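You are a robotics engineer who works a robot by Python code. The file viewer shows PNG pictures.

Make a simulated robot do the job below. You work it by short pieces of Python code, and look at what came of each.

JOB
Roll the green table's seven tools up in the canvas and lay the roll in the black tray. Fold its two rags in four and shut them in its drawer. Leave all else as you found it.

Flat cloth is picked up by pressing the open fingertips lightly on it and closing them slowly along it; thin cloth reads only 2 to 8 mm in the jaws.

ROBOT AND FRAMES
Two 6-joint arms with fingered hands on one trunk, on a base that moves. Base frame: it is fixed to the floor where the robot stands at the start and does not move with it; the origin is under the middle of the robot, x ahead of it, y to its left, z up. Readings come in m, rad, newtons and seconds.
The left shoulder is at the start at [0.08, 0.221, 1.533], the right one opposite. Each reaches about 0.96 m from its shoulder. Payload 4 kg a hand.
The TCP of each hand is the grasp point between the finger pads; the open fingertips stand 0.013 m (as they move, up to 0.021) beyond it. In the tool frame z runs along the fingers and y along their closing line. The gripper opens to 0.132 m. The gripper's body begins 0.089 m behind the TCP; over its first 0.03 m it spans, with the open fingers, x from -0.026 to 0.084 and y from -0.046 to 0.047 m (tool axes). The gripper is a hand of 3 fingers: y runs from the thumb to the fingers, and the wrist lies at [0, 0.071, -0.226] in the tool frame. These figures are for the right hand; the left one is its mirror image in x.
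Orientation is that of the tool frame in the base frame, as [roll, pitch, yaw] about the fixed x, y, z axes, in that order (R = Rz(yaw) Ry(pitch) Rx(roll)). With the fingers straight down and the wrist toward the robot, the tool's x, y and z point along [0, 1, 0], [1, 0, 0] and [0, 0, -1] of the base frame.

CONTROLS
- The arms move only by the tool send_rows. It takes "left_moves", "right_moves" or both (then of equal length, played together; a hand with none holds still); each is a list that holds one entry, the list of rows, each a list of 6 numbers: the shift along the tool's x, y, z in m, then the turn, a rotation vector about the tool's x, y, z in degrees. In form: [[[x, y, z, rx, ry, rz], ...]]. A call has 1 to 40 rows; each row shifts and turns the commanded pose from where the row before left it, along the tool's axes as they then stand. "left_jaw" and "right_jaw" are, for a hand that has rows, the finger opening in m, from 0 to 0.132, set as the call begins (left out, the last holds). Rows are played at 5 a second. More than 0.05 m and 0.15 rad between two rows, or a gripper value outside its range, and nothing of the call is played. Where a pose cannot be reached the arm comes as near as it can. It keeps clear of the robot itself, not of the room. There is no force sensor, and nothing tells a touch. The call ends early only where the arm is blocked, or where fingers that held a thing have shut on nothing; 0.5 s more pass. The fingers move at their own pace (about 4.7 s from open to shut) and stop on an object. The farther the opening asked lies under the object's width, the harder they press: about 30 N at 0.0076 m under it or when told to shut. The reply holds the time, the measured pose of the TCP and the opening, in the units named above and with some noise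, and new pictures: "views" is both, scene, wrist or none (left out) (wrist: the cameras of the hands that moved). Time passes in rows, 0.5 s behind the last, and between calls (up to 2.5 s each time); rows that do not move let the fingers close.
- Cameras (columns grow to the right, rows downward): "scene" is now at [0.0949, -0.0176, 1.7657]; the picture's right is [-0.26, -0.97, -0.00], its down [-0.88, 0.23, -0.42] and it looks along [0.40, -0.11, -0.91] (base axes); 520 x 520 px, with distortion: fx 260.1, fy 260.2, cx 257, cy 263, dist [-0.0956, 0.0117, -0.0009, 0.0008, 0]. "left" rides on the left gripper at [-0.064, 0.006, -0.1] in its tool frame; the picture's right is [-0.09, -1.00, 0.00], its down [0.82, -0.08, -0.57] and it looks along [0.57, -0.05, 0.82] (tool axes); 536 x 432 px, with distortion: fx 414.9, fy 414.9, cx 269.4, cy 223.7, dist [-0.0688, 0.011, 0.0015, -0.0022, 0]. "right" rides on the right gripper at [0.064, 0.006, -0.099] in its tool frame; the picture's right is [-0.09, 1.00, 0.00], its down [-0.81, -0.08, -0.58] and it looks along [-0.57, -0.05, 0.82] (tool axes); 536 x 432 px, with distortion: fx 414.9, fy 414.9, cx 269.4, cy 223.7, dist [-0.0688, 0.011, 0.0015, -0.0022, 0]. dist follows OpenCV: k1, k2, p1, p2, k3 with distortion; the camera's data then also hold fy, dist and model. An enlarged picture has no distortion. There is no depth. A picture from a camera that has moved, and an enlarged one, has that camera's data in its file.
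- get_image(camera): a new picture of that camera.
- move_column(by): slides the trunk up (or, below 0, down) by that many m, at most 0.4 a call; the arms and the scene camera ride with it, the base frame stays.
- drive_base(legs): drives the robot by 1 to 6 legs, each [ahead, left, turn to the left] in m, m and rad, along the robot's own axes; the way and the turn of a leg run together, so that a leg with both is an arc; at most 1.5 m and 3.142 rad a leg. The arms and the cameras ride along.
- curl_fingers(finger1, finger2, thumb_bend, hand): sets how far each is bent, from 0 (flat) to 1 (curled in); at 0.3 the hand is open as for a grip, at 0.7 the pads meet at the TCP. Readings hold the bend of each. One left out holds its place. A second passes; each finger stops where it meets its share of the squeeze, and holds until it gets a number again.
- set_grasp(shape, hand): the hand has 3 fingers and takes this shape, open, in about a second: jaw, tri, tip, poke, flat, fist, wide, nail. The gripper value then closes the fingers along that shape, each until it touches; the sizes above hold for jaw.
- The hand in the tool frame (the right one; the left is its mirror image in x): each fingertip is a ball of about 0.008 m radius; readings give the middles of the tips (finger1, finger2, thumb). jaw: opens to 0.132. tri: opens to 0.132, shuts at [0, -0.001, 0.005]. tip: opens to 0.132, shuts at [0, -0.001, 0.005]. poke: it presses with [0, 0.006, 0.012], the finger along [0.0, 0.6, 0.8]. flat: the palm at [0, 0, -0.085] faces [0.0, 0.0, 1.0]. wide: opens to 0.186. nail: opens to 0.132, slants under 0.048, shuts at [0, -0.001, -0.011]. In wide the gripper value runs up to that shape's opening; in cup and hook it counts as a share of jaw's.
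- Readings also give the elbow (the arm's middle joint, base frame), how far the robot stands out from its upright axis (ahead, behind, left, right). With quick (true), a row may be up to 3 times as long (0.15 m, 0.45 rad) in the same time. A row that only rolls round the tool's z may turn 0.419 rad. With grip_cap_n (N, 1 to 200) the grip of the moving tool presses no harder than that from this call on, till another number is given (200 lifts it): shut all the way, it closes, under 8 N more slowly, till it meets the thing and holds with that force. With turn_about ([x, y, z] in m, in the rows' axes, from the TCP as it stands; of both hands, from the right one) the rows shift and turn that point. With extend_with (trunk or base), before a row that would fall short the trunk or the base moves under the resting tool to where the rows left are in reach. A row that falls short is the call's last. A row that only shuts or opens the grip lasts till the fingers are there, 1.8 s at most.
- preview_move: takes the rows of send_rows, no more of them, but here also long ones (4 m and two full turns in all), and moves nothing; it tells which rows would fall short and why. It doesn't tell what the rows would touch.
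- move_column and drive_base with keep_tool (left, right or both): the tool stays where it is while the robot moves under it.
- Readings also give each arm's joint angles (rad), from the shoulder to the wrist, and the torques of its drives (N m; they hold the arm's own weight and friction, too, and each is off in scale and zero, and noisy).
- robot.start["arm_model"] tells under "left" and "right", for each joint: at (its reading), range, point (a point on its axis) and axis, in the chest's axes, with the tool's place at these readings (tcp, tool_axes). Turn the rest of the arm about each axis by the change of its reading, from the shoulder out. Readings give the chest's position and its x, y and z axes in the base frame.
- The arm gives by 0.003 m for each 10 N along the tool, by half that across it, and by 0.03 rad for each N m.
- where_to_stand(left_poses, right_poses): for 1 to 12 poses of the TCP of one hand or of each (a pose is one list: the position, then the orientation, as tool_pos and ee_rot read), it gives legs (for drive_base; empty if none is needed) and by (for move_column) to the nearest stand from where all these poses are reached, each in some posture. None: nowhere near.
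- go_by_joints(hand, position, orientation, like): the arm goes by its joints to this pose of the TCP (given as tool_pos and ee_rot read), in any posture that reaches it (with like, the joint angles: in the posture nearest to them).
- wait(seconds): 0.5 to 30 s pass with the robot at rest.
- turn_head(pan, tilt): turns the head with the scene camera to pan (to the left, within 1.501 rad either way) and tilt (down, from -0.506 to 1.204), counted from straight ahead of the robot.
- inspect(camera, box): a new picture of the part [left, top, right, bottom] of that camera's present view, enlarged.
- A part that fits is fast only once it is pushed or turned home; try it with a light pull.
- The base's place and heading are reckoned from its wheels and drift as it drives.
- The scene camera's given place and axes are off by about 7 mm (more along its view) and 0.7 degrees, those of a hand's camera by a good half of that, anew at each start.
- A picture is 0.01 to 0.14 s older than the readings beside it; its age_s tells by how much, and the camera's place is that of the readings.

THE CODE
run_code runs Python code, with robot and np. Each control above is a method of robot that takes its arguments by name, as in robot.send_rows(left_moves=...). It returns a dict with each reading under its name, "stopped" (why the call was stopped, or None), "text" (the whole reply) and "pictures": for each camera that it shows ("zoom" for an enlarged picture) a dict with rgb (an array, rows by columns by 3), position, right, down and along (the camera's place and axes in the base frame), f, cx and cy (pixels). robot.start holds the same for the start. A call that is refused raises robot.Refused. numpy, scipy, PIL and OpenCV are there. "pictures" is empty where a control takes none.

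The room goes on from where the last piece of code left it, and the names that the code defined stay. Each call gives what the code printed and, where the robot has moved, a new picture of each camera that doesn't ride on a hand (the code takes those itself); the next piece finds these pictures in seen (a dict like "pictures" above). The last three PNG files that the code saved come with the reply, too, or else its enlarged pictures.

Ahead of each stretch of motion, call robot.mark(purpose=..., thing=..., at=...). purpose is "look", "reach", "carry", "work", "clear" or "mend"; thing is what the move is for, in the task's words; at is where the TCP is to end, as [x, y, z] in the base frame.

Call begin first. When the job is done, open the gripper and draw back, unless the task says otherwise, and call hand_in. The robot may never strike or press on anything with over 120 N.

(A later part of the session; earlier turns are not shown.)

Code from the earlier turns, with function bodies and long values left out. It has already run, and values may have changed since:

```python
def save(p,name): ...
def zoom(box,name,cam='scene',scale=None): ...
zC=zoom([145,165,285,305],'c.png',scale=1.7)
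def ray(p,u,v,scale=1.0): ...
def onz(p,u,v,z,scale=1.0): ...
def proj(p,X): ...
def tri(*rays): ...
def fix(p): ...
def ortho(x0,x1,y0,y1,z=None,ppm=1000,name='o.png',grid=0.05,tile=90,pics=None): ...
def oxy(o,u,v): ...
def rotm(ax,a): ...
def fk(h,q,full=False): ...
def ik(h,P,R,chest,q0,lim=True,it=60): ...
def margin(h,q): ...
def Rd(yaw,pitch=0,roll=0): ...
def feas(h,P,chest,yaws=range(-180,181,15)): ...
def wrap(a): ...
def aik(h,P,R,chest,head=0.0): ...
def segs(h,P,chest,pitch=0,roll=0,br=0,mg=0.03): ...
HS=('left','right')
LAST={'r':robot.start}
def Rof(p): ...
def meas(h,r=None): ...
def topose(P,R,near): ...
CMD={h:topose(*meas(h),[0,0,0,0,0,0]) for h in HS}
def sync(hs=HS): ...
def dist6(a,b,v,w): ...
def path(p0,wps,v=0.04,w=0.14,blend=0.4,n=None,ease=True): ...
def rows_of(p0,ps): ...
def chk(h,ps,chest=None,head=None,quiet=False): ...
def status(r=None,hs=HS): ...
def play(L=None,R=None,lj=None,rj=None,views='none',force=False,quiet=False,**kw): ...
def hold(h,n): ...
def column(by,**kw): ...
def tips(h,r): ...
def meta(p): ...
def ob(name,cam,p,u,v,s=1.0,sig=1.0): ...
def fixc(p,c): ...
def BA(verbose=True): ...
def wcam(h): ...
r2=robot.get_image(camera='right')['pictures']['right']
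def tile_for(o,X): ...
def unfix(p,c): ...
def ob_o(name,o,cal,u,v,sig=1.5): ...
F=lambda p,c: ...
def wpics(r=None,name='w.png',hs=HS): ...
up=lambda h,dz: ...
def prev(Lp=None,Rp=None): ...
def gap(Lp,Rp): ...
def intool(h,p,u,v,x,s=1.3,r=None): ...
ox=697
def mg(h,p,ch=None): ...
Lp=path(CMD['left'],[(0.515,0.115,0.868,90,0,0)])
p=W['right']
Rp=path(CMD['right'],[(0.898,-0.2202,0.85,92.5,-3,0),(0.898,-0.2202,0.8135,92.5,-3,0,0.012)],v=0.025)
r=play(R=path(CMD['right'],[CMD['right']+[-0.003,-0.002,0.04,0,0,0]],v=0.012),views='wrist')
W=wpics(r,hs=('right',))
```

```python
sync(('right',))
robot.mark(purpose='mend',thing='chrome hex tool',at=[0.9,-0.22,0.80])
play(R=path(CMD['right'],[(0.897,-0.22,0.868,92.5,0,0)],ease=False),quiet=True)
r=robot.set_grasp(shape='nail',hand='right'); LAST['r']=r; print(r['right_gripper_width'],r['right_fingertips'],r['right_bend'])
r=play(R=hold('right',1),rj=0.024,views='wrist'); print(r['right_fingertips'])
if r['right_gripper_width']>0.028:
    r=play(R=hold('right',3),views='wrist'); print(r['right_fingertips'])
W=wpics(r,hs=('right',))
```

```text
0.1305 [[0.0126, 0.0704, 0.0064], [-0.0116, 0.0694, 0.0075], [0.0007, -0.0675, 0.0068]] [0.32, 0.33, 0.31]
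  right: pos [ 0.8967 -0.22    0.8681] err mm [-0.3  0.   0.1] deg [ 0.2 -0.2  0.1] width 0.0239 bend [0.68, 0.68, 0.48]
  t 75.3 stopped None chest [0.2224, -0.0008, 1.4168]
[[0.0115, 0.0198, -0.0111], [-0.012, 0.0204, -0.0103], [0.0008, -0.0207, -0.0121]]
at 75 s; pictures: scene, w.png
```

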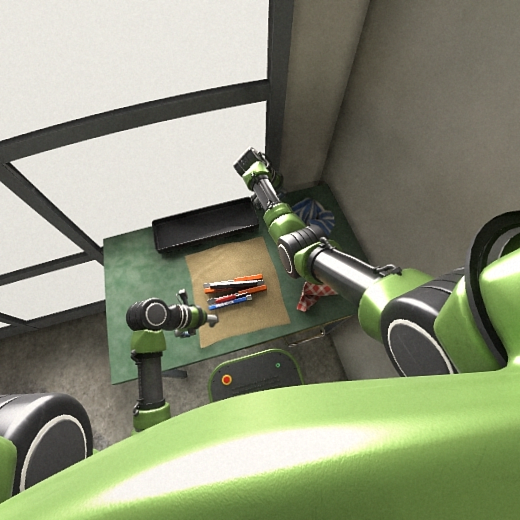

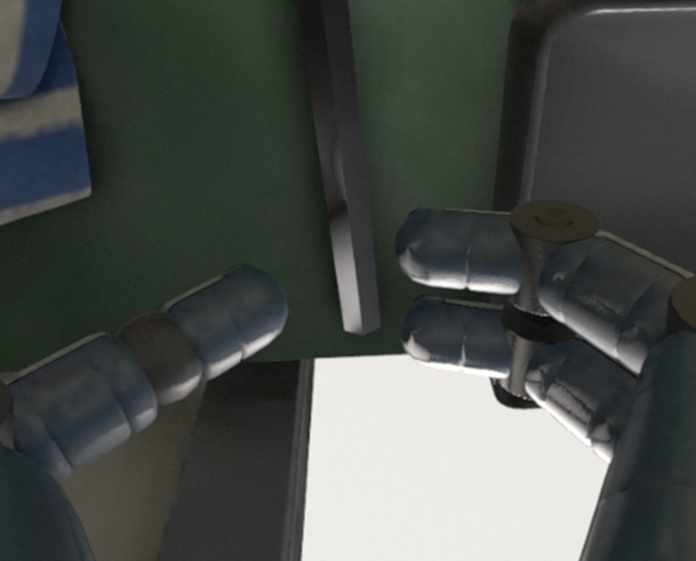

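```python
p=W['right']
print('mid',intool('right',p,552,215,0.021),intool('right',p,598,222,0.021),'prox',intool('right',p,668,298,0.021))
print('phalanx outer',intool('right',p,600,230,0.012),intool('right',p,695,275,0.012))
print('chrome',[onz(p,u,v,0.808,1.3) for u,v in [(301,0),(349,0),(343,325),(380,325)]])
print('rim',[onz(p,u,v,0.833,1.3) for u,v in [(541,60),(528,190),(600,10),(492,380)]])
zz=zoom([270,130,536,400],'a.png',cam='right',scale=1.5)
```

```text
mid [ 0.021   0.0387 -0.0211] [ 0.021   0.0454 -0.0246] prox [ 0.021   0.0467 -0.0465]
phalanx outer [ 0.012   0.0521 -0.012 ] [ 0.012   0.0621 -0.0293]
chrome [array([ 0.848 , -0.2292,  0.808 ]), array([ 0.8485, -0.2161,  0.808 ]), array([ 0.9622, -0.2233,  0.808 ]), array([ 0.9629, -0.2089,  0.808 ])]
rim [array([ 0.8605, -0.1692,  0.833 ]), array([ 0.8957, -0.1677,  0.833 ]), array([ 0.8493, -0.1566,  0.833 ]), array([ 0.9701, -0.1697,  0.833 ])]
at 75 s; pictures: a.png
```

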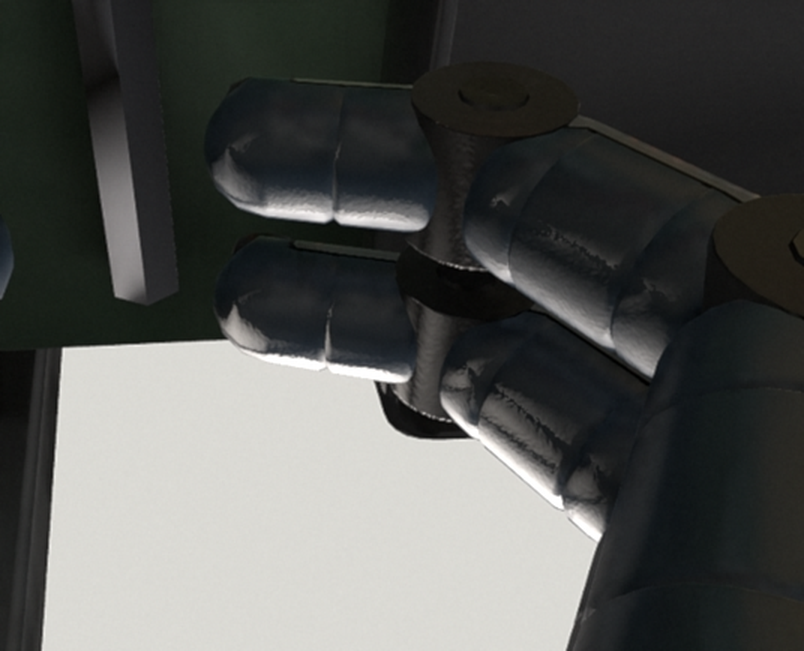

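```python
robot.mark(purpose='mend',thing='chrome hex tool',at=[0.9,-0.231,0.797])
Rp=path(CMD['right'],[(0.901,-0.2228,0.83,93.3,-2,0),(0.901,-0.2228,0.8045,93.3,-2,0,0.012),(0.901,-0.231,0.797,93.3,-1,0,0.005)],v=0.02,blend=0.2)
r=play(R=Rp,views='wrist'); W=wpics(r,'w0.png',hs=('right',)); print(r['right_fingertips'],r['right_joint torques'])
```

```text
right: pos [ 0.9013 -0.2305  0.7976] err mm [0.3 0.5 0.6] deg [-0.   0.2 -0.1] width 0.0239 bend [0.68, 0.68, 0.48]
  t 77.5 stopped None chest [0.2223, -0.0005, 1.4168]
[[0.0115, 0.0198, -0.0111], [-0.012, 0.0204, -0.0103], [0.0002, -0.02, -0.0132]] [1.03, 14.77, 0.03, 4.49, -0.64, 0.02, -0.03]
at 78 s; pictures: scene, w0.png
```

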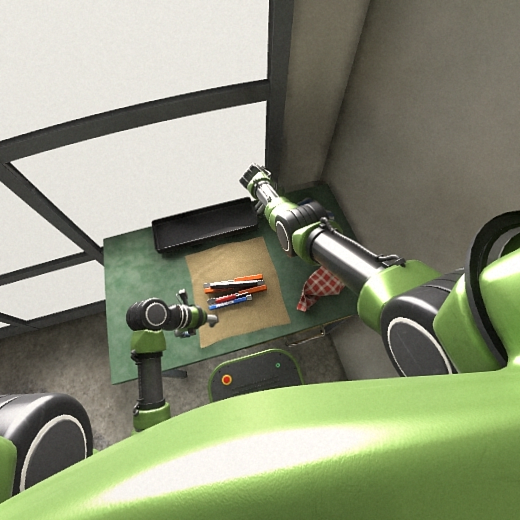

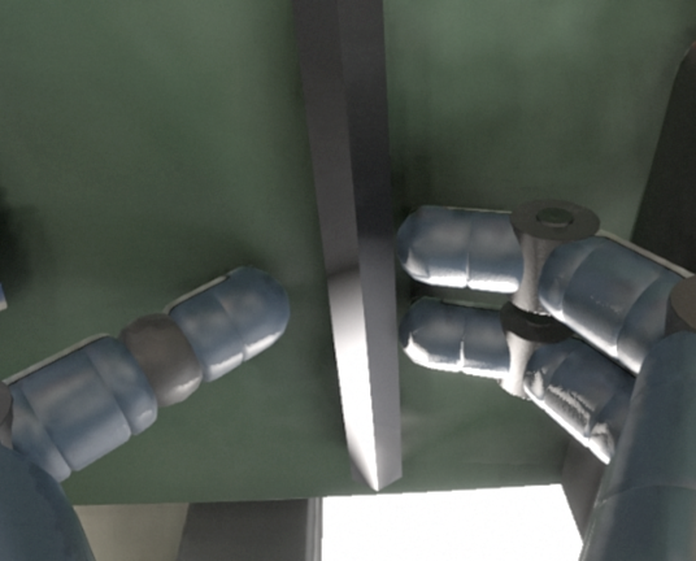

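```python
r=play(R=[CMD['right']+[0,0,-0.002,0,0.5,0]]); print(r['right_fingertips'])
r=play(R=hold('right',3),rj=0.0,grip_cap_n=5); print(r['right_fingertips'])
robot.mark(purpose='carry',thing='chrome hex tool',at=[0.618,-0.03,0.83])
r=play(R=path(CMD['right'],[up('right',0.032)],v=0.008,ease=False),views='wrist'); W=wpics(r,hs=('right',)); print(r['right_fingertips'])
```

```text
right: pos [ 0.9017 -0.2309  0.7977] err mm [0.7 0.1 2.7] deg [-0.4 -0.2 -0.2] width 0.0232 bend [0.68, 0.68, 0.48]
  t 78.4 stopped None chest [0.2213, -0.0005, 1.4168]
[[0.0115, 0.0198, -0.0111], [-0.012, 0.0204, -0.0103], [-0.0006, -0.0192, -0.0123]]
  right: pos [ 0.9023 -0.2319  0.7968] err mm [ 1.3 -0.9  1.8] deg [-0.3 -0.2 -0.1] width 0.0127 bend [0.72, 0.72, 0.52]
  t 79.7 stopped None chest [0.2219, -0.001, 1.4167]
[[0.0124, 0.0128, -0.0106], [-0.0126, 0.0133, -0.0112], [-0.0006, -0.0156, -0.0137]]
  right: pos [ 0.9008 -0.2313  0.8271] err mm [-0.2 -0.3  0.1] deg [-0.1 -0.1 -0.1] width 0.0096 bend [0.73, 0.73, 0.54]
  t 81.1 stopped None chest [0.2226, -0.0009, 1.4167]
[[0.0124, 0.0116, -0.0098], [-0.0122, 0.0106, -0.0108], [-0.0003, -0.0136, -0.0124]]
at 81 s; pictures: scene, w.png
```

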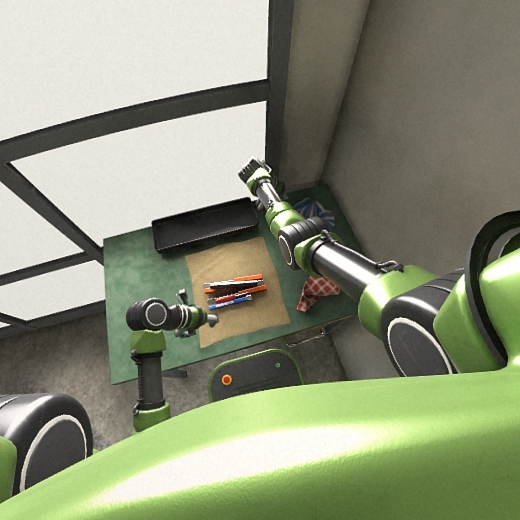

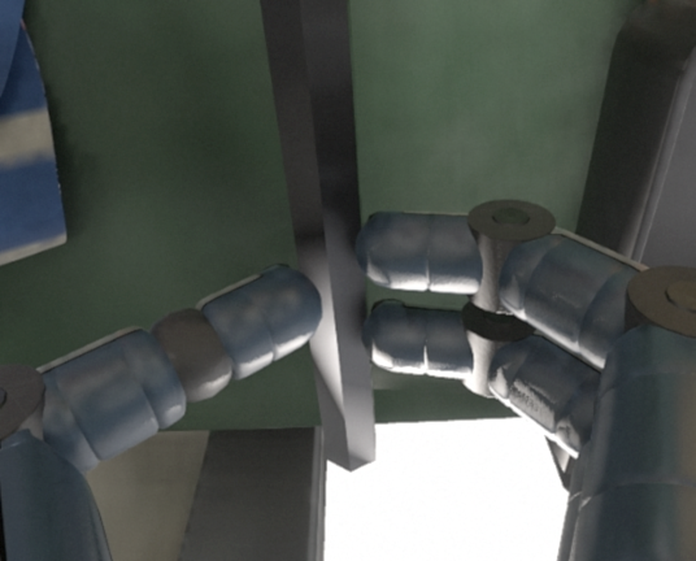

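```python
Rp=path(CMD['right'],[(0.885,-0.228,0.862,90,-2,0,0.02),(0.74,-0.16,0.865,55,-25,0),(0.622,-0.055,0.853,-3,-36,0),(0.616,-0.055,0.829,-3,-30,0,0.01)],v=0.035,blend=0.45)
chk('right',Rp)
if gap(hold('left',1),Rp)>0.015 and prev(None,Rp):
    r=play(R=Rp,views='wrist'); W=wpics(r)
```

```text
chk right: 18 rows, min margin -0.01 at row 8 [  0.722  -0.142   0.863  45.176 -26.439   0.   ], max joint step 0.23
  hands gap min 0.038 at row 16
  chk right: 18 rows, min margin -0.01 at row 8 [  0.722  -0.142   0.863  45.176 -26.439   0.   ], max joint step 0.23
Traceback (most recent call last):
  File "code42", line 4, in <module>
    r=play(R=Rp,views='wrist'); W=wpics(r)
  File "code9", line 69, in play
    chk(h,P[h]); raise RuntimeError('path not feasible')
                 ^^^^^^^^^^^^^^^^^^^^^^^^^^^^^^^^^^^^^^^
RuntimeError: path not feasible
at 81 s; pictures: scene
```

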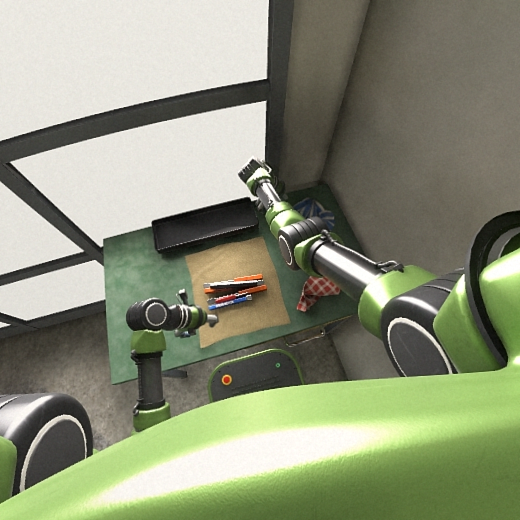

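```python
Rp=path(CMD['right'],[(0.885,-0.228,0.862,90,-2,0,0.02),(0.74,-0.16,0.86,55,-33,0),(0.622,-0.055,0.853,-3,-37,0),(0.616,-0.055,0.829,-3,-30,0,0.01)],v=0.035,blend=0.45)
chk('right',Rp)
if gap(hold('left',1),Rp)>0.015 and prev(None,Rp):
    r=play(R=Rp,views='wrist'); W=wpics(r)
```

```text
chk right: 18 rows, min margin 0.09 at row 7 [  0.748  -0.16    0.86   54.526 -29.509   0.   ], max joint step 0.24
  hands gap min 0.038 at row 15
  right: pos [ 0.6153 -0.055   0.8295] err mm [-0.7  0.   0.5] deg [-0.1  0.  -0. ] width 0.0093 bend [0.73, 0.73, 0.54]
  t 85.2 stopped None chest [0.2209, -0.0007, 1.4168]
at 85 s; pictures: scene, w.png
```

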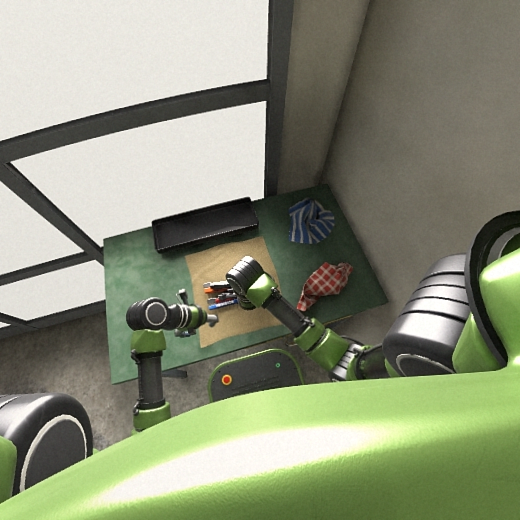

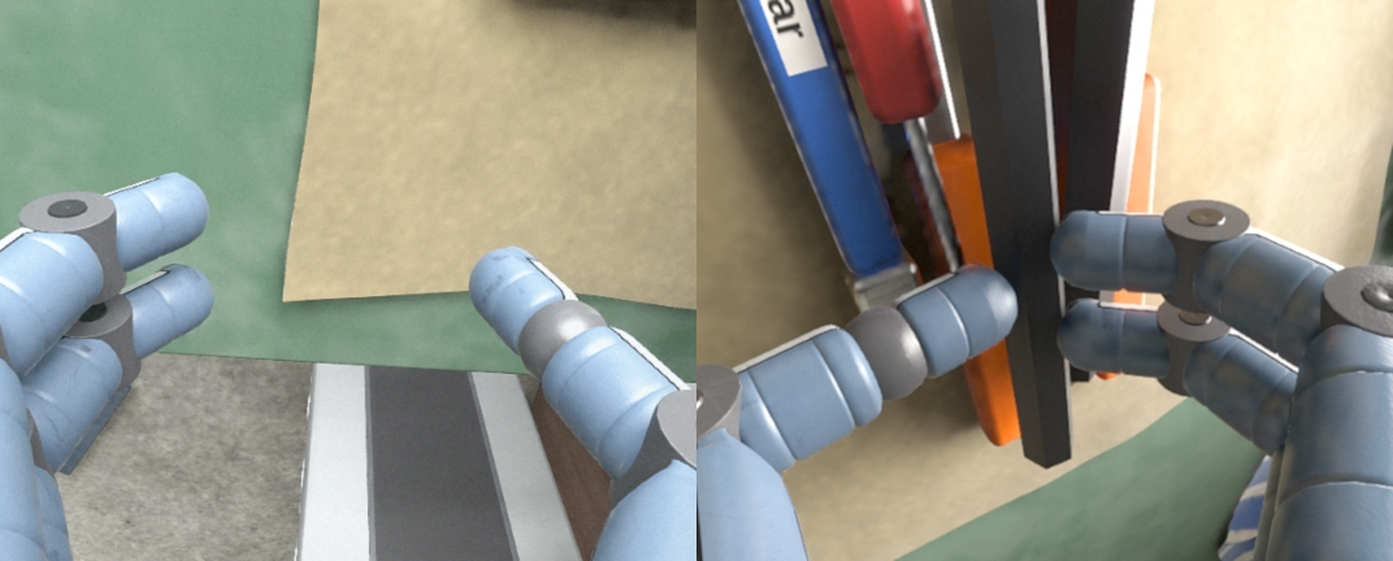

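```python
robot.mark(purpose='clear',thing='chrome hex tool',at=[0.61,-0.06,0.86])
play(R=[up('right',0.002)]*3,rj=0.024,quiet=True)
robot.mark(purpose='reach',thing='canvas',at=[0.515,-0.15,0.875])
Rp=path(CMD['right'],[(0.61,-0.058,0.862,-8,-37,0,0.02),(0.56,-0.11,0.872,-50,-25,0),(0.515,-0.145,0.872,-90,0,0)],blend=0.45)
chk('right',Rp)
if gap(hold('left',1),Rp)>0.015 and prev(None,Rp):
    r=play(R=Rp,rj=0.06)
    r=robot.set_grasp(shape='jaw',hand='right'); LAST['r']=r; status()
    W=wpics(None)
    O3=ortho(0.42,0.86,-0.24,0.2,z=0.803,ppm=2200,grid=0.02)
```

```text
chk right: 14 rows, min margin 0.10 at row 5 [  0.573  -0.096   0.869 -39.01  -27.884   0.   ], max joint step 0.14
  hands gap min 0.037 at row 0
  right: pos [ 0.5147 -0.1448  0.8722] err mm [-0.3  0.2  0.2] deg [ 0.  -0.3  0. ] width 0.0601 bend [0.53, 0.53, 0.48]
  t 90.4 stopped None chest [0.2202, -0.001, 1.4168]
  left: pos [0.5146 0.1149 0.8673] err mm [-0.5  0.2 -0.3] deg [ 0. -0. -0.] width 0.0592 bend [0.52, 0.52, 0.52]
  right: pos [ 0.5149 -0.1449  0.872 ] err mm [-0.1  0.1  0. ] deg [ 0.  -0.3  0. ] width 0.1305 bend [0.31, 0.31, 0.3]
  t 91.3 stopped None chest [0.2202, -0.001, 1.4168]
at 91 s; pictures: scene, w.png, o.png
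```

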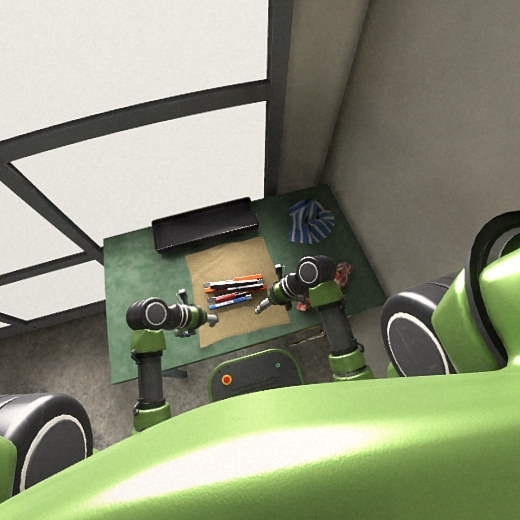

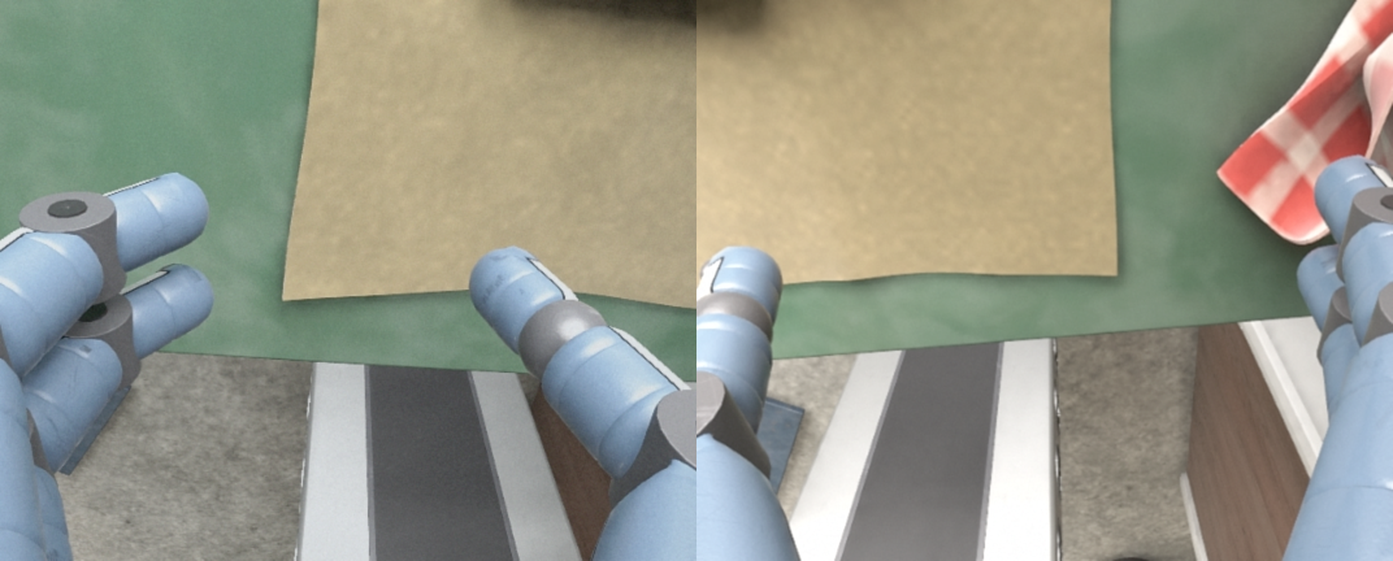

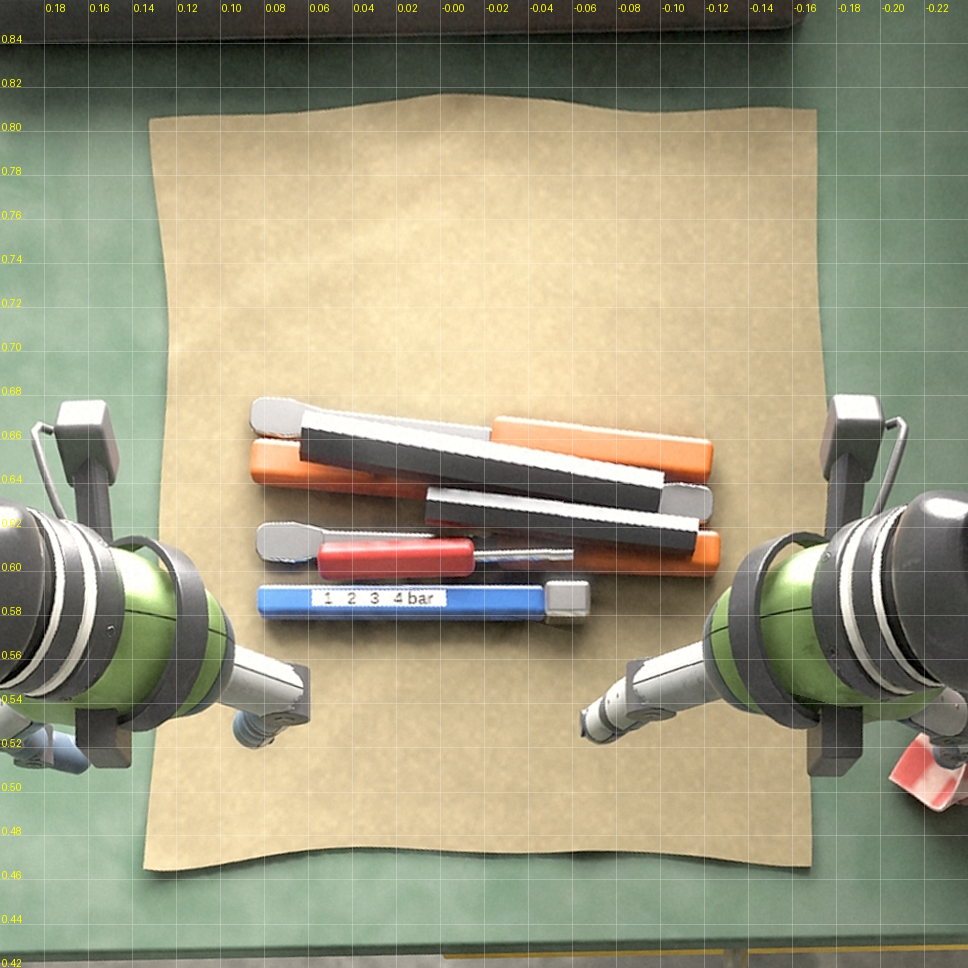

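```python
robot.mark(purpose='reach',thing='canvas, near edge',at=[0.486,0.094,0.8145])
Lp=path(CMD['left'],[(0.487,0.094,0.845,90,0,0),(0.487,0.094,0.8143,90,0,0,0.01)],v=0.02,n=9)
Rp=path(CMD['right'],[(0.487,-0.130,0.86,-90,0,0),(0.487,-0.130,0.8143,-90,0,0,0.008)],v=0.008,n=9)
print(len(Lp),len(Rp))
if gap(Lp,Rp)>0.015 and prev(Lp,Rp):
    r=play(Lp,Rp,lj=0.038,rj=0.038,grip_cap_n=20,views='wrist'); W=wpics(r)
    for h in HS: print(r[h+'_fingertips'])
```

```text
9 11
  hands gap min 0.114 at row 10
  left: pos [0.4865 0.0942 0.8153] err mm [-0.5  0.2  1. ] deg [0.  0.  0.1] width 0.0378 bend [0.59, 0.59, 0.59]
  right: pos [ 0.4864 -0.1304  0.8153] err mm [-0.6 -0.4  1. ] deg [ 0.1  0.1 -0. ] width 0.0372 bend [0.59, 0.58, 0.59]
  t 94.1 stopped None chest [0.2194, -0.001, 1.4168]
[[-0.0113, 0.0271, 0.0046], [0.0125, 0.0271, 0.0048], [0.0, -0.0284, 0.0041]]
[[0.0123, 0.0272, 0.0043], [-0.0117, 0.0266, 0.0049], [0.0003, -0.0284, 0.0054]]
at 94 s; pictures: scene, w.png
```

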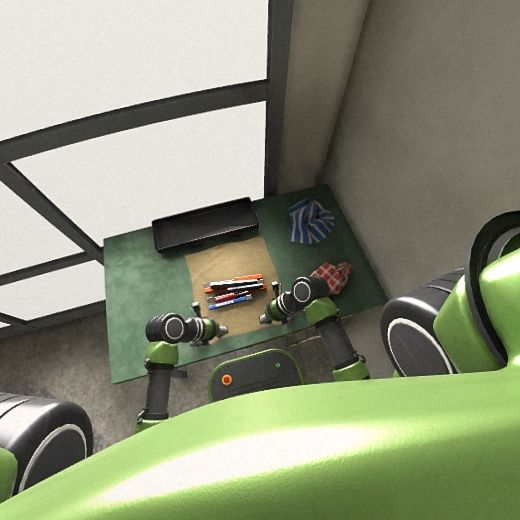

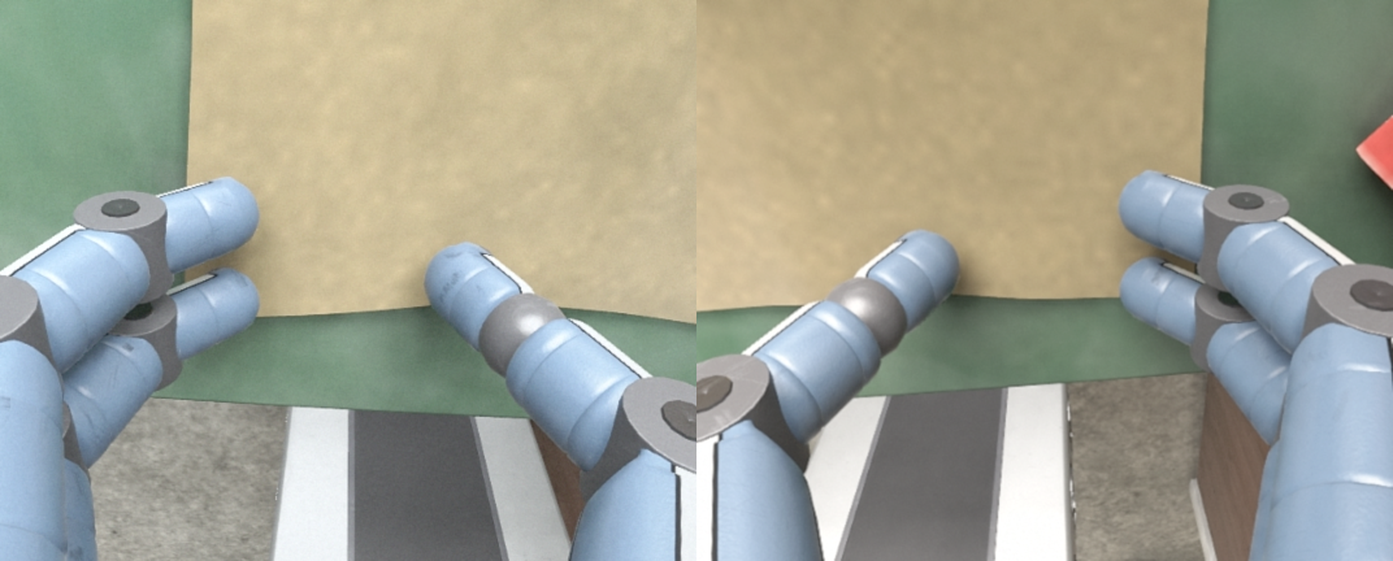

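```python
robot.mark(purpose='work',thing='canvas, pinch near edge',at=[0.487,0.077,0.8135])
Lp=path(CMD['left'],[(0.487,0.077,0.8135,90,0,0)],n=6,ease=False)
Rp=path(CMD['right'],[(0.487,-0.113,0.8135,-90,0,0)],n=6,ease=False)
r=play(Lp,Rp,lj=0.0,rj=0.0,grip_cap_n=7,views='wrist'); W=wpics(r)
for h in HS: print(r[h+'_fingertips'])
```

```text
left: pos [0.4867 0.0771 0.8161] err mm [-0.3  0.1  2.6] deg [-0.2 -0.2  0.1] width 0.0 bend [0.7, 0.69, 0.7]
  right: pos [ 0.487  -0.1128  0.816 ] err mm [0.  0.2 2.5] deg [ 0.1  0.  -0. ] width 0.0 bend [0.7, 0.7, 0.7]
  t 96.0 stopped None chest [0.2192, -0.001, 1.4169]
[[-0.0123, 0.0071, 0.0058], [0.0118, 0.0086, 0.0065], [0.0, -0.0103, 0.005]]
[[0.0118, 0.0064, 0.0059], [-0.0129, 0.0073, 0.0066], [0.0003, -0.0088, 0.0046]]
at 96 s; pictures: scene, w.png
```

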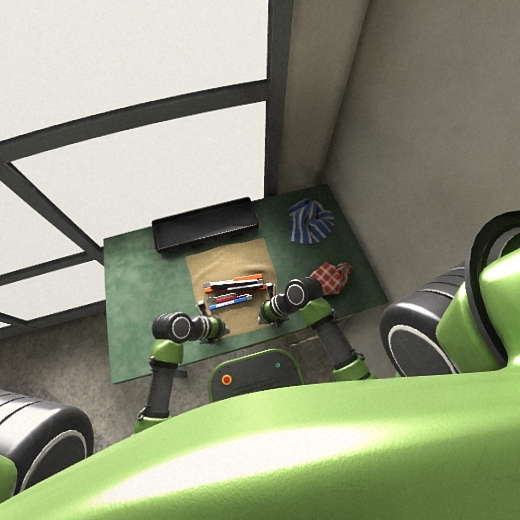

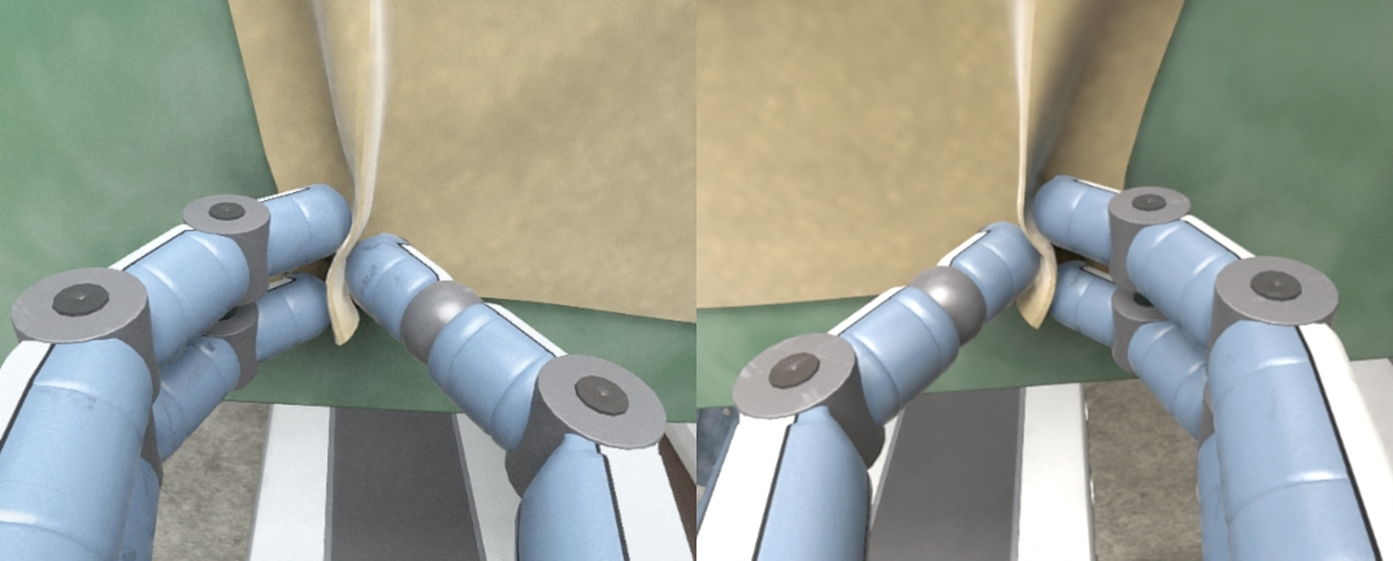

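```python
robot.mark(purpose='work',thing='canvas, roll near edge over the tools',at=[0.632,0.077,0.872])
def both(wps,yl,yr,**k):
    return (path(CMD['left'],[(x,yl,z,90,0,ro) for x,z,ro in wps],**k),path(CMD['right'],[(x,yr,z,-90,0,-ro) for x,z,ro in wps],**k))
Lp,Rp=both([(0.492,0.845,0),(0.525,0.878,8),(0.575,0.89,12),(0.628,0.874,15)],0.077,-0.113,v=0.014,blend=0.5)
chk('left',Lp);chk('right',Rp)
if prev(Lp,Rp):
    r=play(Lp,Rp,grip_cap_n=15,views='wrist'); W=wpics(r)
    zz=zoom([170,225,320,375],'a.png',scale=1.7)
```

```text
chk left: 14 rows, min margin 0.18 at row 12 [ 0.621  0.077  0.876 90.     0.    14.621], max joint step 0.08
  chk right: 14 rows, min margin 0.11 at row 11 [  0.608  -0.113   0.88  -90.      0.    -13.862], max joint step 0.07
  left: pos [0.6282 0.0771 0.8741] err mm [0.2 0.1 0.1] deg [ 0.2 -0.1  0.1] width 0.0 bend [0.72, 0.71, 0.69]
  right: pos [ 0.6283 -0.1135  0.8745] err mm [ 0.3 -0.5  0.5] deg [ 0.1 -0.1  0.1] width 0.0 bend [0.72, 0.71, 0.7]
  t 99.5 stopped None chest [0.2224, -0.0012, 1.4167]
at 100 s; pictures: scene, w.png, a.png
```

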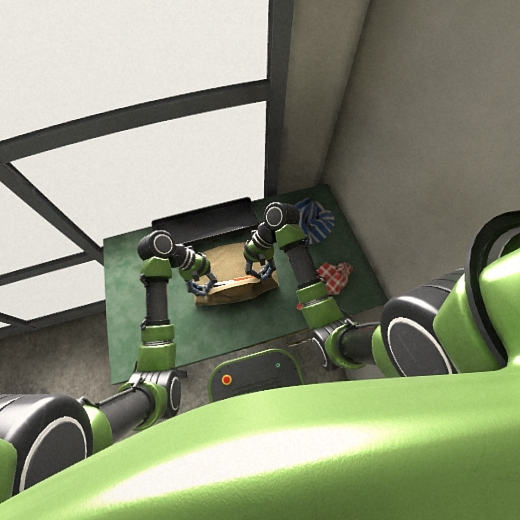

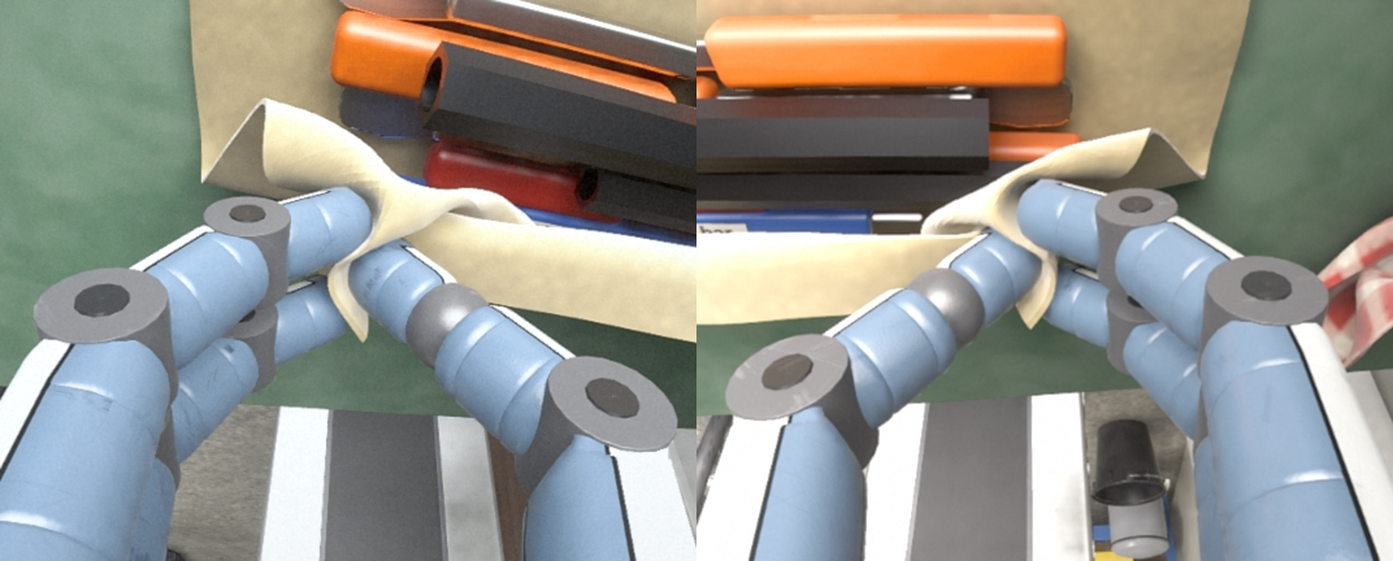

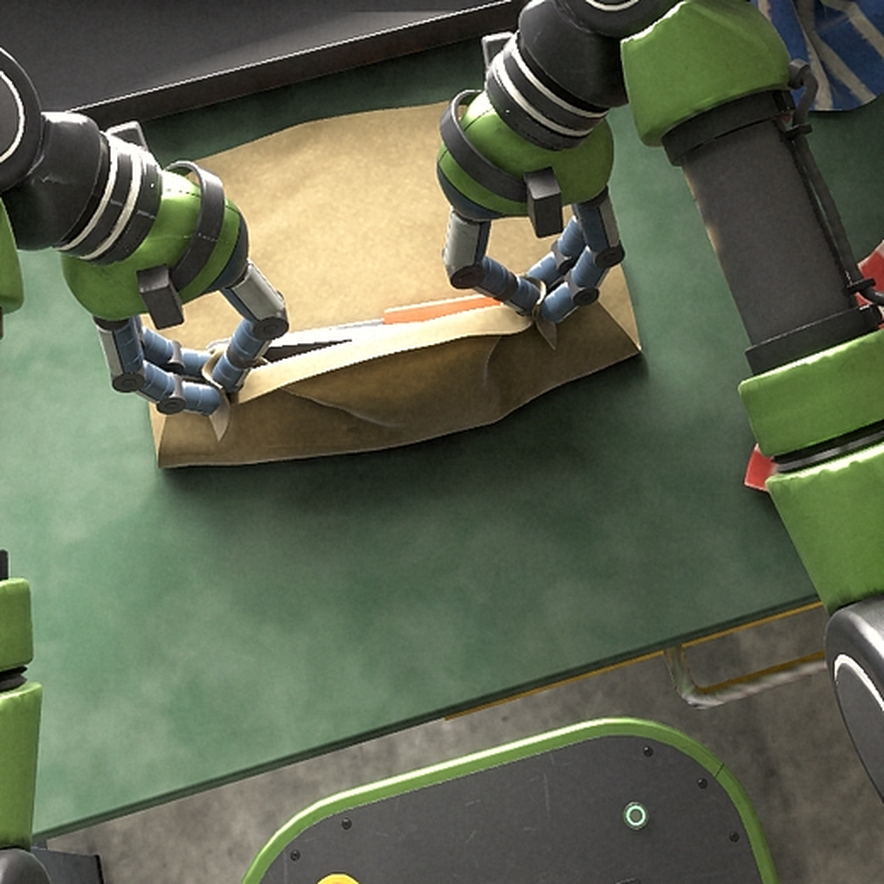

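```python
for x,z in [(0.66,0.862),(0.69,0.845),(0.70,0.83)]:
    print(x,z,[(mg('left',(x,0.077,z,90,0,ro)),mg('right',(x,-0.113,z,-90,0,-ro))) for ro in (15,25,35,45)],[(mg('left',(x,0.077,z,105,0,ro)),mg('right',(x,-0.113,z,-105,0,-ro))) for ro in (35,45)])
p=W['left']; print('M handle end',onz(p,340,55,0.815,1.3),'black',onz(p,435,80,0.826,1.3),'fold corner',onz(p,203,182,0.803,1.3))
p=W['right']; print('R handle end',onz(p,1064-ox,50,0.815,1.3),'black',onz(p,988-ox,130,0.826,1.3),'fold corner',onz(p,1205-ox,178,0.803,1.3))
print('far edge',onz(fix(zz),300,126,0.806,1.7),'fold',[onz(fix(zz),u,v,0.808,1.7) for u,v in [(160,466),(400,447),(500,420),(641,350)]])
```

```text
0.66 0.862 [(0.2, 0.15), (0.12, 0.07), (0.06, 0.01), (0.03, -0.03)] [(0.2, 0.14), (0.15, 0.09)]
0.69 0.845 [(0.25, 0.19), (0.17, 0.12), (0.13, 0.07), (0.11, 0.06)] [(0.25, 0.2), (0.21, 0.16)]
0.7 0.83 [(0.28, 0.23), (0.21, 0.16), (0.17, 0.12), (0.19, 0.13)] [(0.29, 0.24), (0.26, 0.21)]
M handle end [0.6513 0.0817 0.815 ] black [0.6528 0.0573 0.826 ] fold corner [0.594  0.1263 0.803 ]
R handle end [ 0.6505 -0.1227  0.815 ] black [ 0.6346 -0.0998  0.826 ] fold corner [ 0.5925 -0.1711  0.803 ]
far edge [ 0.8091 -0.002   0.806 ] fold [array([0.6068, 0.1242, 0.808 ]), array([ 0.5804, -0.0144,  0.808 ]), array([ 0.5806, -0.0757,  0.808 ]), array([ 0.6005, -0.1698,  0.808 ])]
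at 100 s; pictures: none, as the robot has not moved
```

```python
robot.mark(purpose='work',thing='canvas, draw edge snug over the tools',at=[0.692,0.077,0.842])
Lp=path(CMD['left'],[(0.662,0.078,0.862,95,0,26),(0.692,0.079,0.842,100,0,38)],v=0.01,w=0.08,blend=0.5)
Rp=path(CMD['right'],[(0.658,-0.114,0.862,-95,0,-26),(0.686,-0.115,0.842,-100,0,-38)],v=0.01,w=0.08,blend=0.5,n=len(Lp))
chk('left',Lp);chk('right',Rp)
if gap(Lp,Rp)>0.015 and prev(Lp,Rp):
    r=play(Lp,Rp,views='wrist'); W=wpics(r)
    zz=zoom([170,215,300,345],'a.png',scale=1.7)
```

```text
chk left: 9 rows, min margin 0.16 at row 3 [ 0.657  0.078  0.863 94.372  0.    24.686], max joint step 0.11
  chk right: 9 rows, min margin 0.10 at row 3 [  0.655  -0.114   0.863 -94.49    0.    -24.955], max joint step 0.10
  hands gap min 0.081 at row 0
  left: pos [0.6916 0.0794 0.8422] err mm [-0.4  0.4  0.2] deg [-0.2 -0.2  0.1] width 0.0 bend [0.72, 0.71, 0.69]
  right: pos [ 0.6867 -0.1155  0.8423] err mm [ 0.7 -0.5  0.3] deg [ 0.1 -0.  -0. ] width 0.0 bend [0.72, 0.71, 0.7]
  t 102.0 stopped None chest [0.2232, -0.0011, 1.4168]
at 102 s; pictures: scene, w.png, a.png
```

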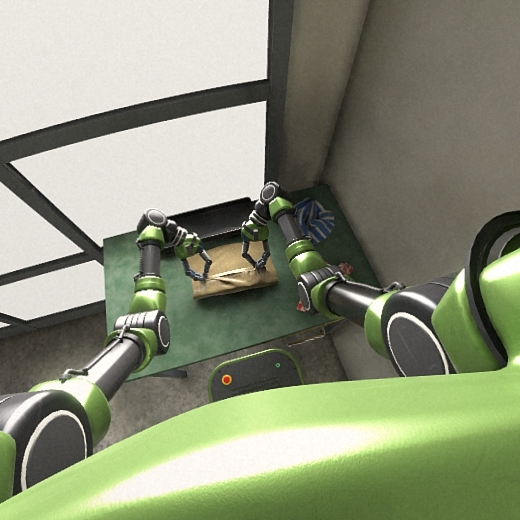

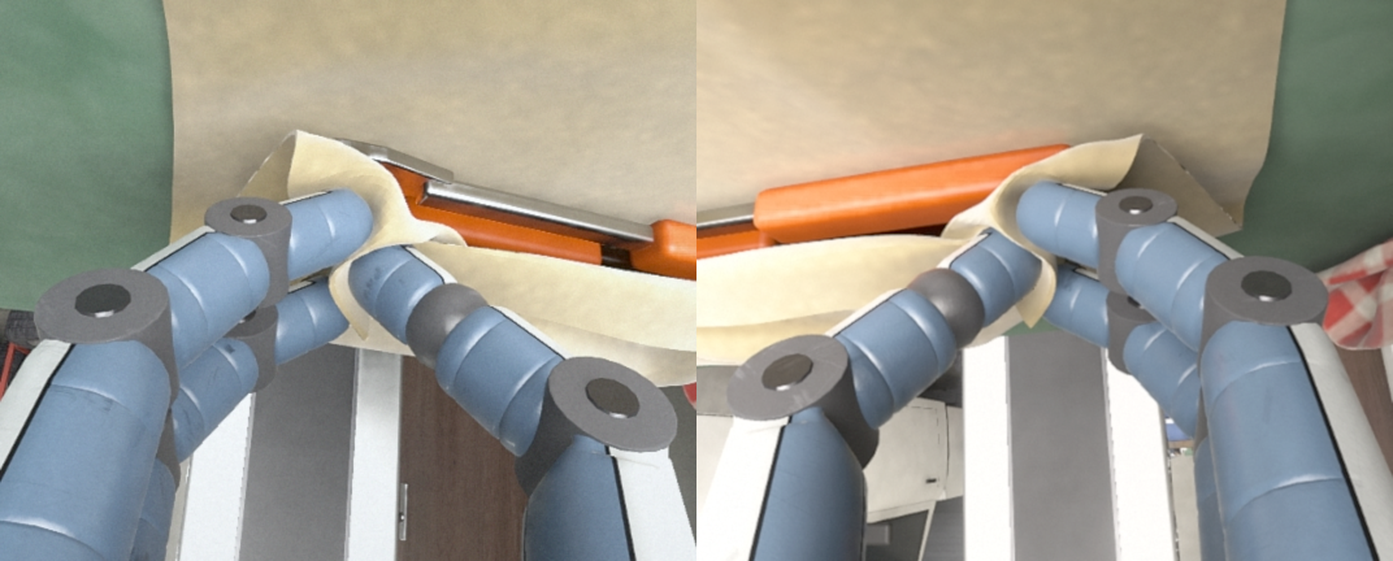

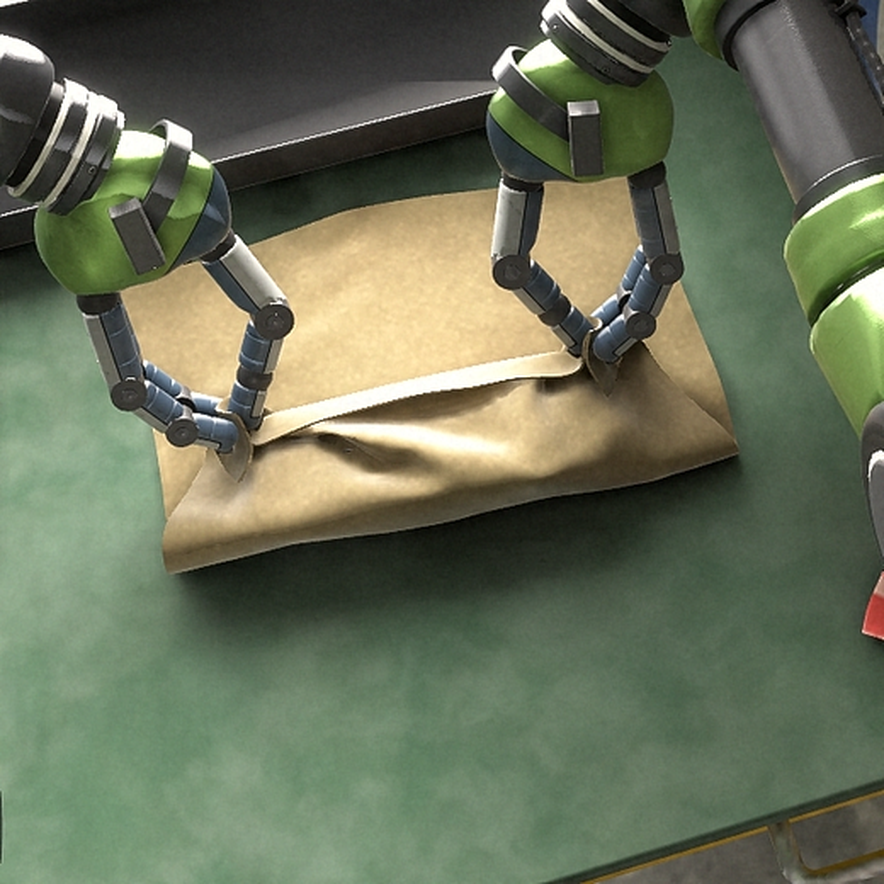

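```python
robot.mark(purpose='clear',thing='canvas, near edge',at=[0.72,0.10,0.85])
Lp=path(CMD['left'],[(0.697,0.099,0.836,100,0,38)],n=4,ease=False)
Rp=path(CMD['right'],[(0.691,-0.135,0.836,-100,0,-38)],n=4,ease=False)
play(Lp,Rp,lj=0.04,rj=0.04,quiet=True)
robot.mark(purpose='reach',thing='canvas, far edge',at=[0.788,0.094,0.85])
Lp=path(CMD['left'],[(0.735,0.10,0.845,97,0,28),(0.785,0.094,0.855,90,0,0)],v=0.02)
Rp=path(CMD['right'],[(0.73,-0.136,0.845,-97,0,-28),(0.785,-0.132,0.855,-90,0,0)],v=0.02,n=len(Lp))
if gap(Lp,Rp)>0.015 and prev(Lp,Rp):
    r=play(Lp,Rp,views='wrist'); W=wpics(r)
    zz=zoom([170,215,300,345],'a.png',scale=1.7)
```

```text
hands gap min 0.116 at row 6
  left: pos [0.7846 0.0939 0.8546] err mm [-0.4 -0.1 -0.4] deg [ 0.3 -0.  -0. ] width 0.0415 bend [0.58, 0.58, 0.57]
  right: pos [ 0.7852 -0.1324  0.8562] err mm [ 0.2 -0.4  1.2] deg [-0.1 -0.   0.3] width 0.0406 bend [0.58, 0.58, 0.57]
  t 106.4 stopped None chest [0.2234, -0.0011, 1.4168]
at 106 s; pictures: scene, w.png, a.png
```

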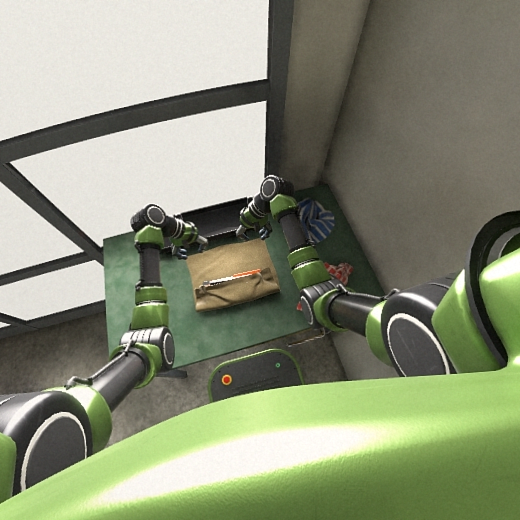

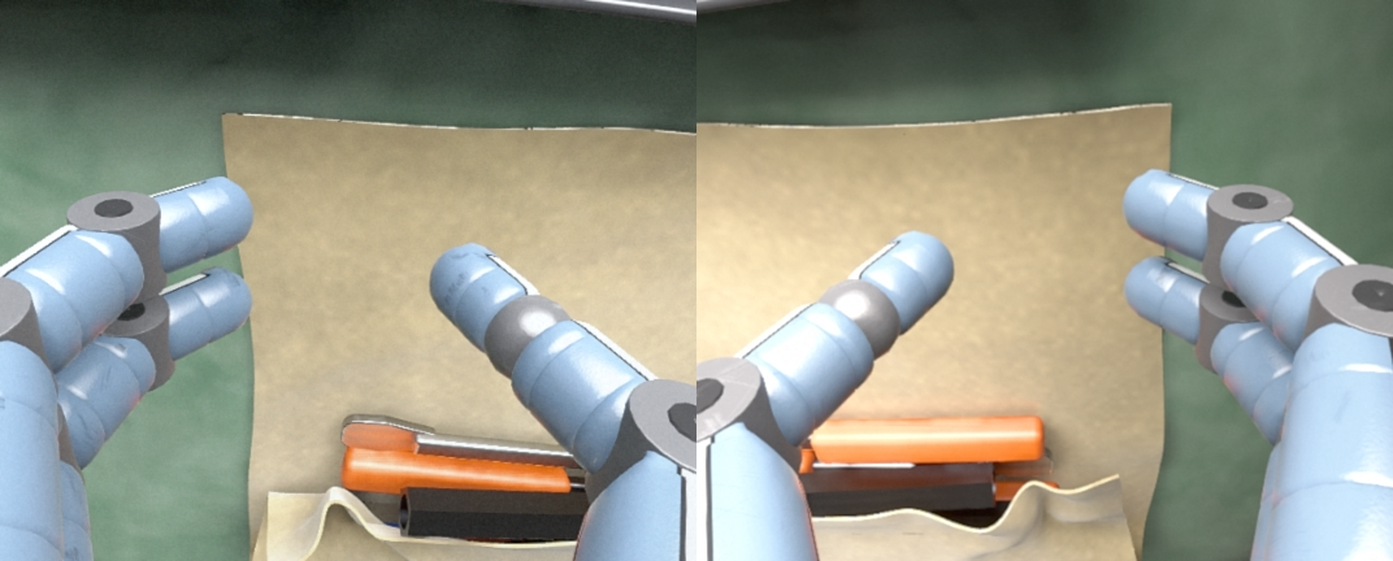

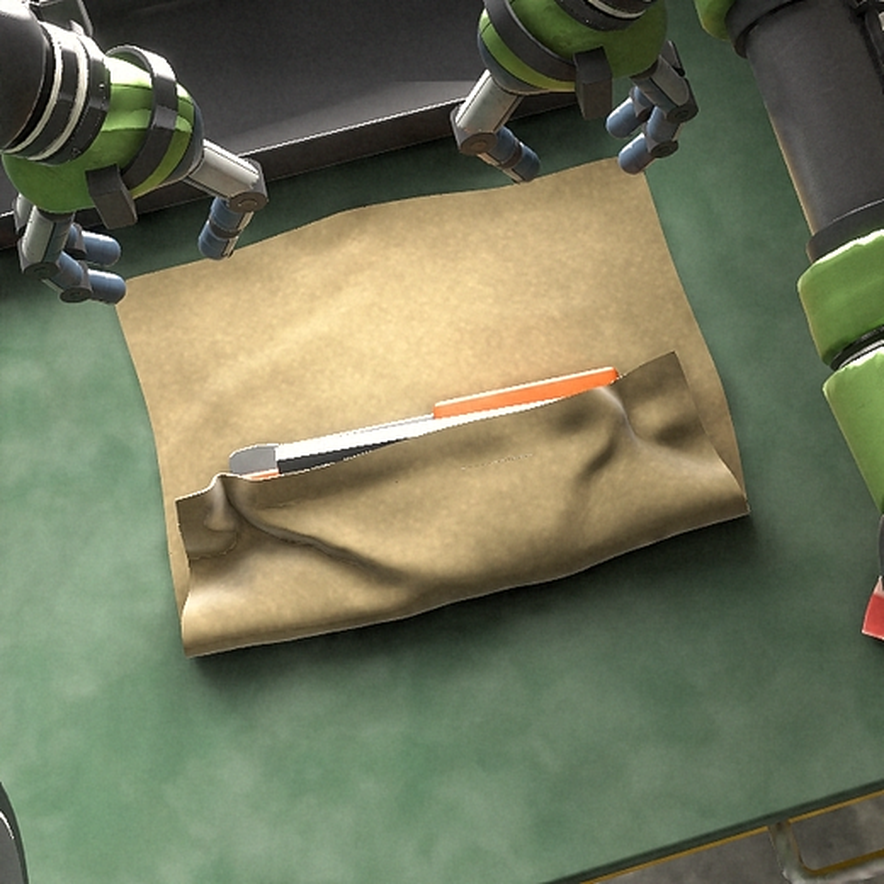

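```python
O4=ortho(0.53,0.85,-0.22,0.18,z=0.815,ppm=2600,grid=0.02)
pl,pr,ps=W['left'],W['right'],fix(zz)
print('flap corner L',tri(ray(pl,269,492,1.3),ray(ps,176,499,1.7)))
print('ridge L',tri(ray(pl,337,488,1.3),ray(ps,221,475,1.7)))
print('flap corner R',tri(ray(pr,1119-ox,475,1.3),ray(ps,673,351,1.7)))
print('ridge R',tri(ray(pr,1035-ox,482,1.3),ray(ps,598,388,1.7)))
print('R handle',tri(ray(pr,1040-ox,420,1.3),ray(ps,613,368,1.7)))
print('spoon',tri(ray(pl,343,425,1.3),ray(ps,230,460,1.7)))
print('far corners',tri(ray(pl,222,114,1.3),ray(ps,108,280,1.7)),onz(pr,1170-ox,104,0.804,1.3),onz(pl,222,114,0.804,1.3))
za=zoom([150,250,536,432],'a.png',cam='left',scale=1.6)
zb=zoom([0,250,386,432],'b.png',cam='right',scale=1.6)
```

```text
flap corner L (array([0.6594, 0.1134, 0.8253]), [0.000399805034769027, 0.0003998050347690547])
ridge L (array([0.6659, 0.0877, 0.8262]), [0.001662992950294963, 0.0016629929502949292])
flap corner R (array([ 0.6693, -0.1525,  0.8296]), [0.0003397004964998221, 0.0003397004964998297])
ridge R (array([ 0.6612, -0.114 ,  0.8241]), [0.004761072664381287, 0.0047610726643812626])
R handle (array([ 0.6781, -0.1221,  0.8065]), [6.269152454166648e-05, 6.269152454166257e-05])
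spoon (array([0.681 , 0.0855, 0.8065]), [0.00026502540934456725, 0.0002650254093445852])
far corners (array([0.8036, 0.1307, 0.8056]), [0.0010481715524028855, 0.0010481715524029622]) [ 0.8048 -0.1712  0.804 ] [0.8032 0.13   0.804 ]
at 106 s; pictures: o.png, a.png, b.png
```

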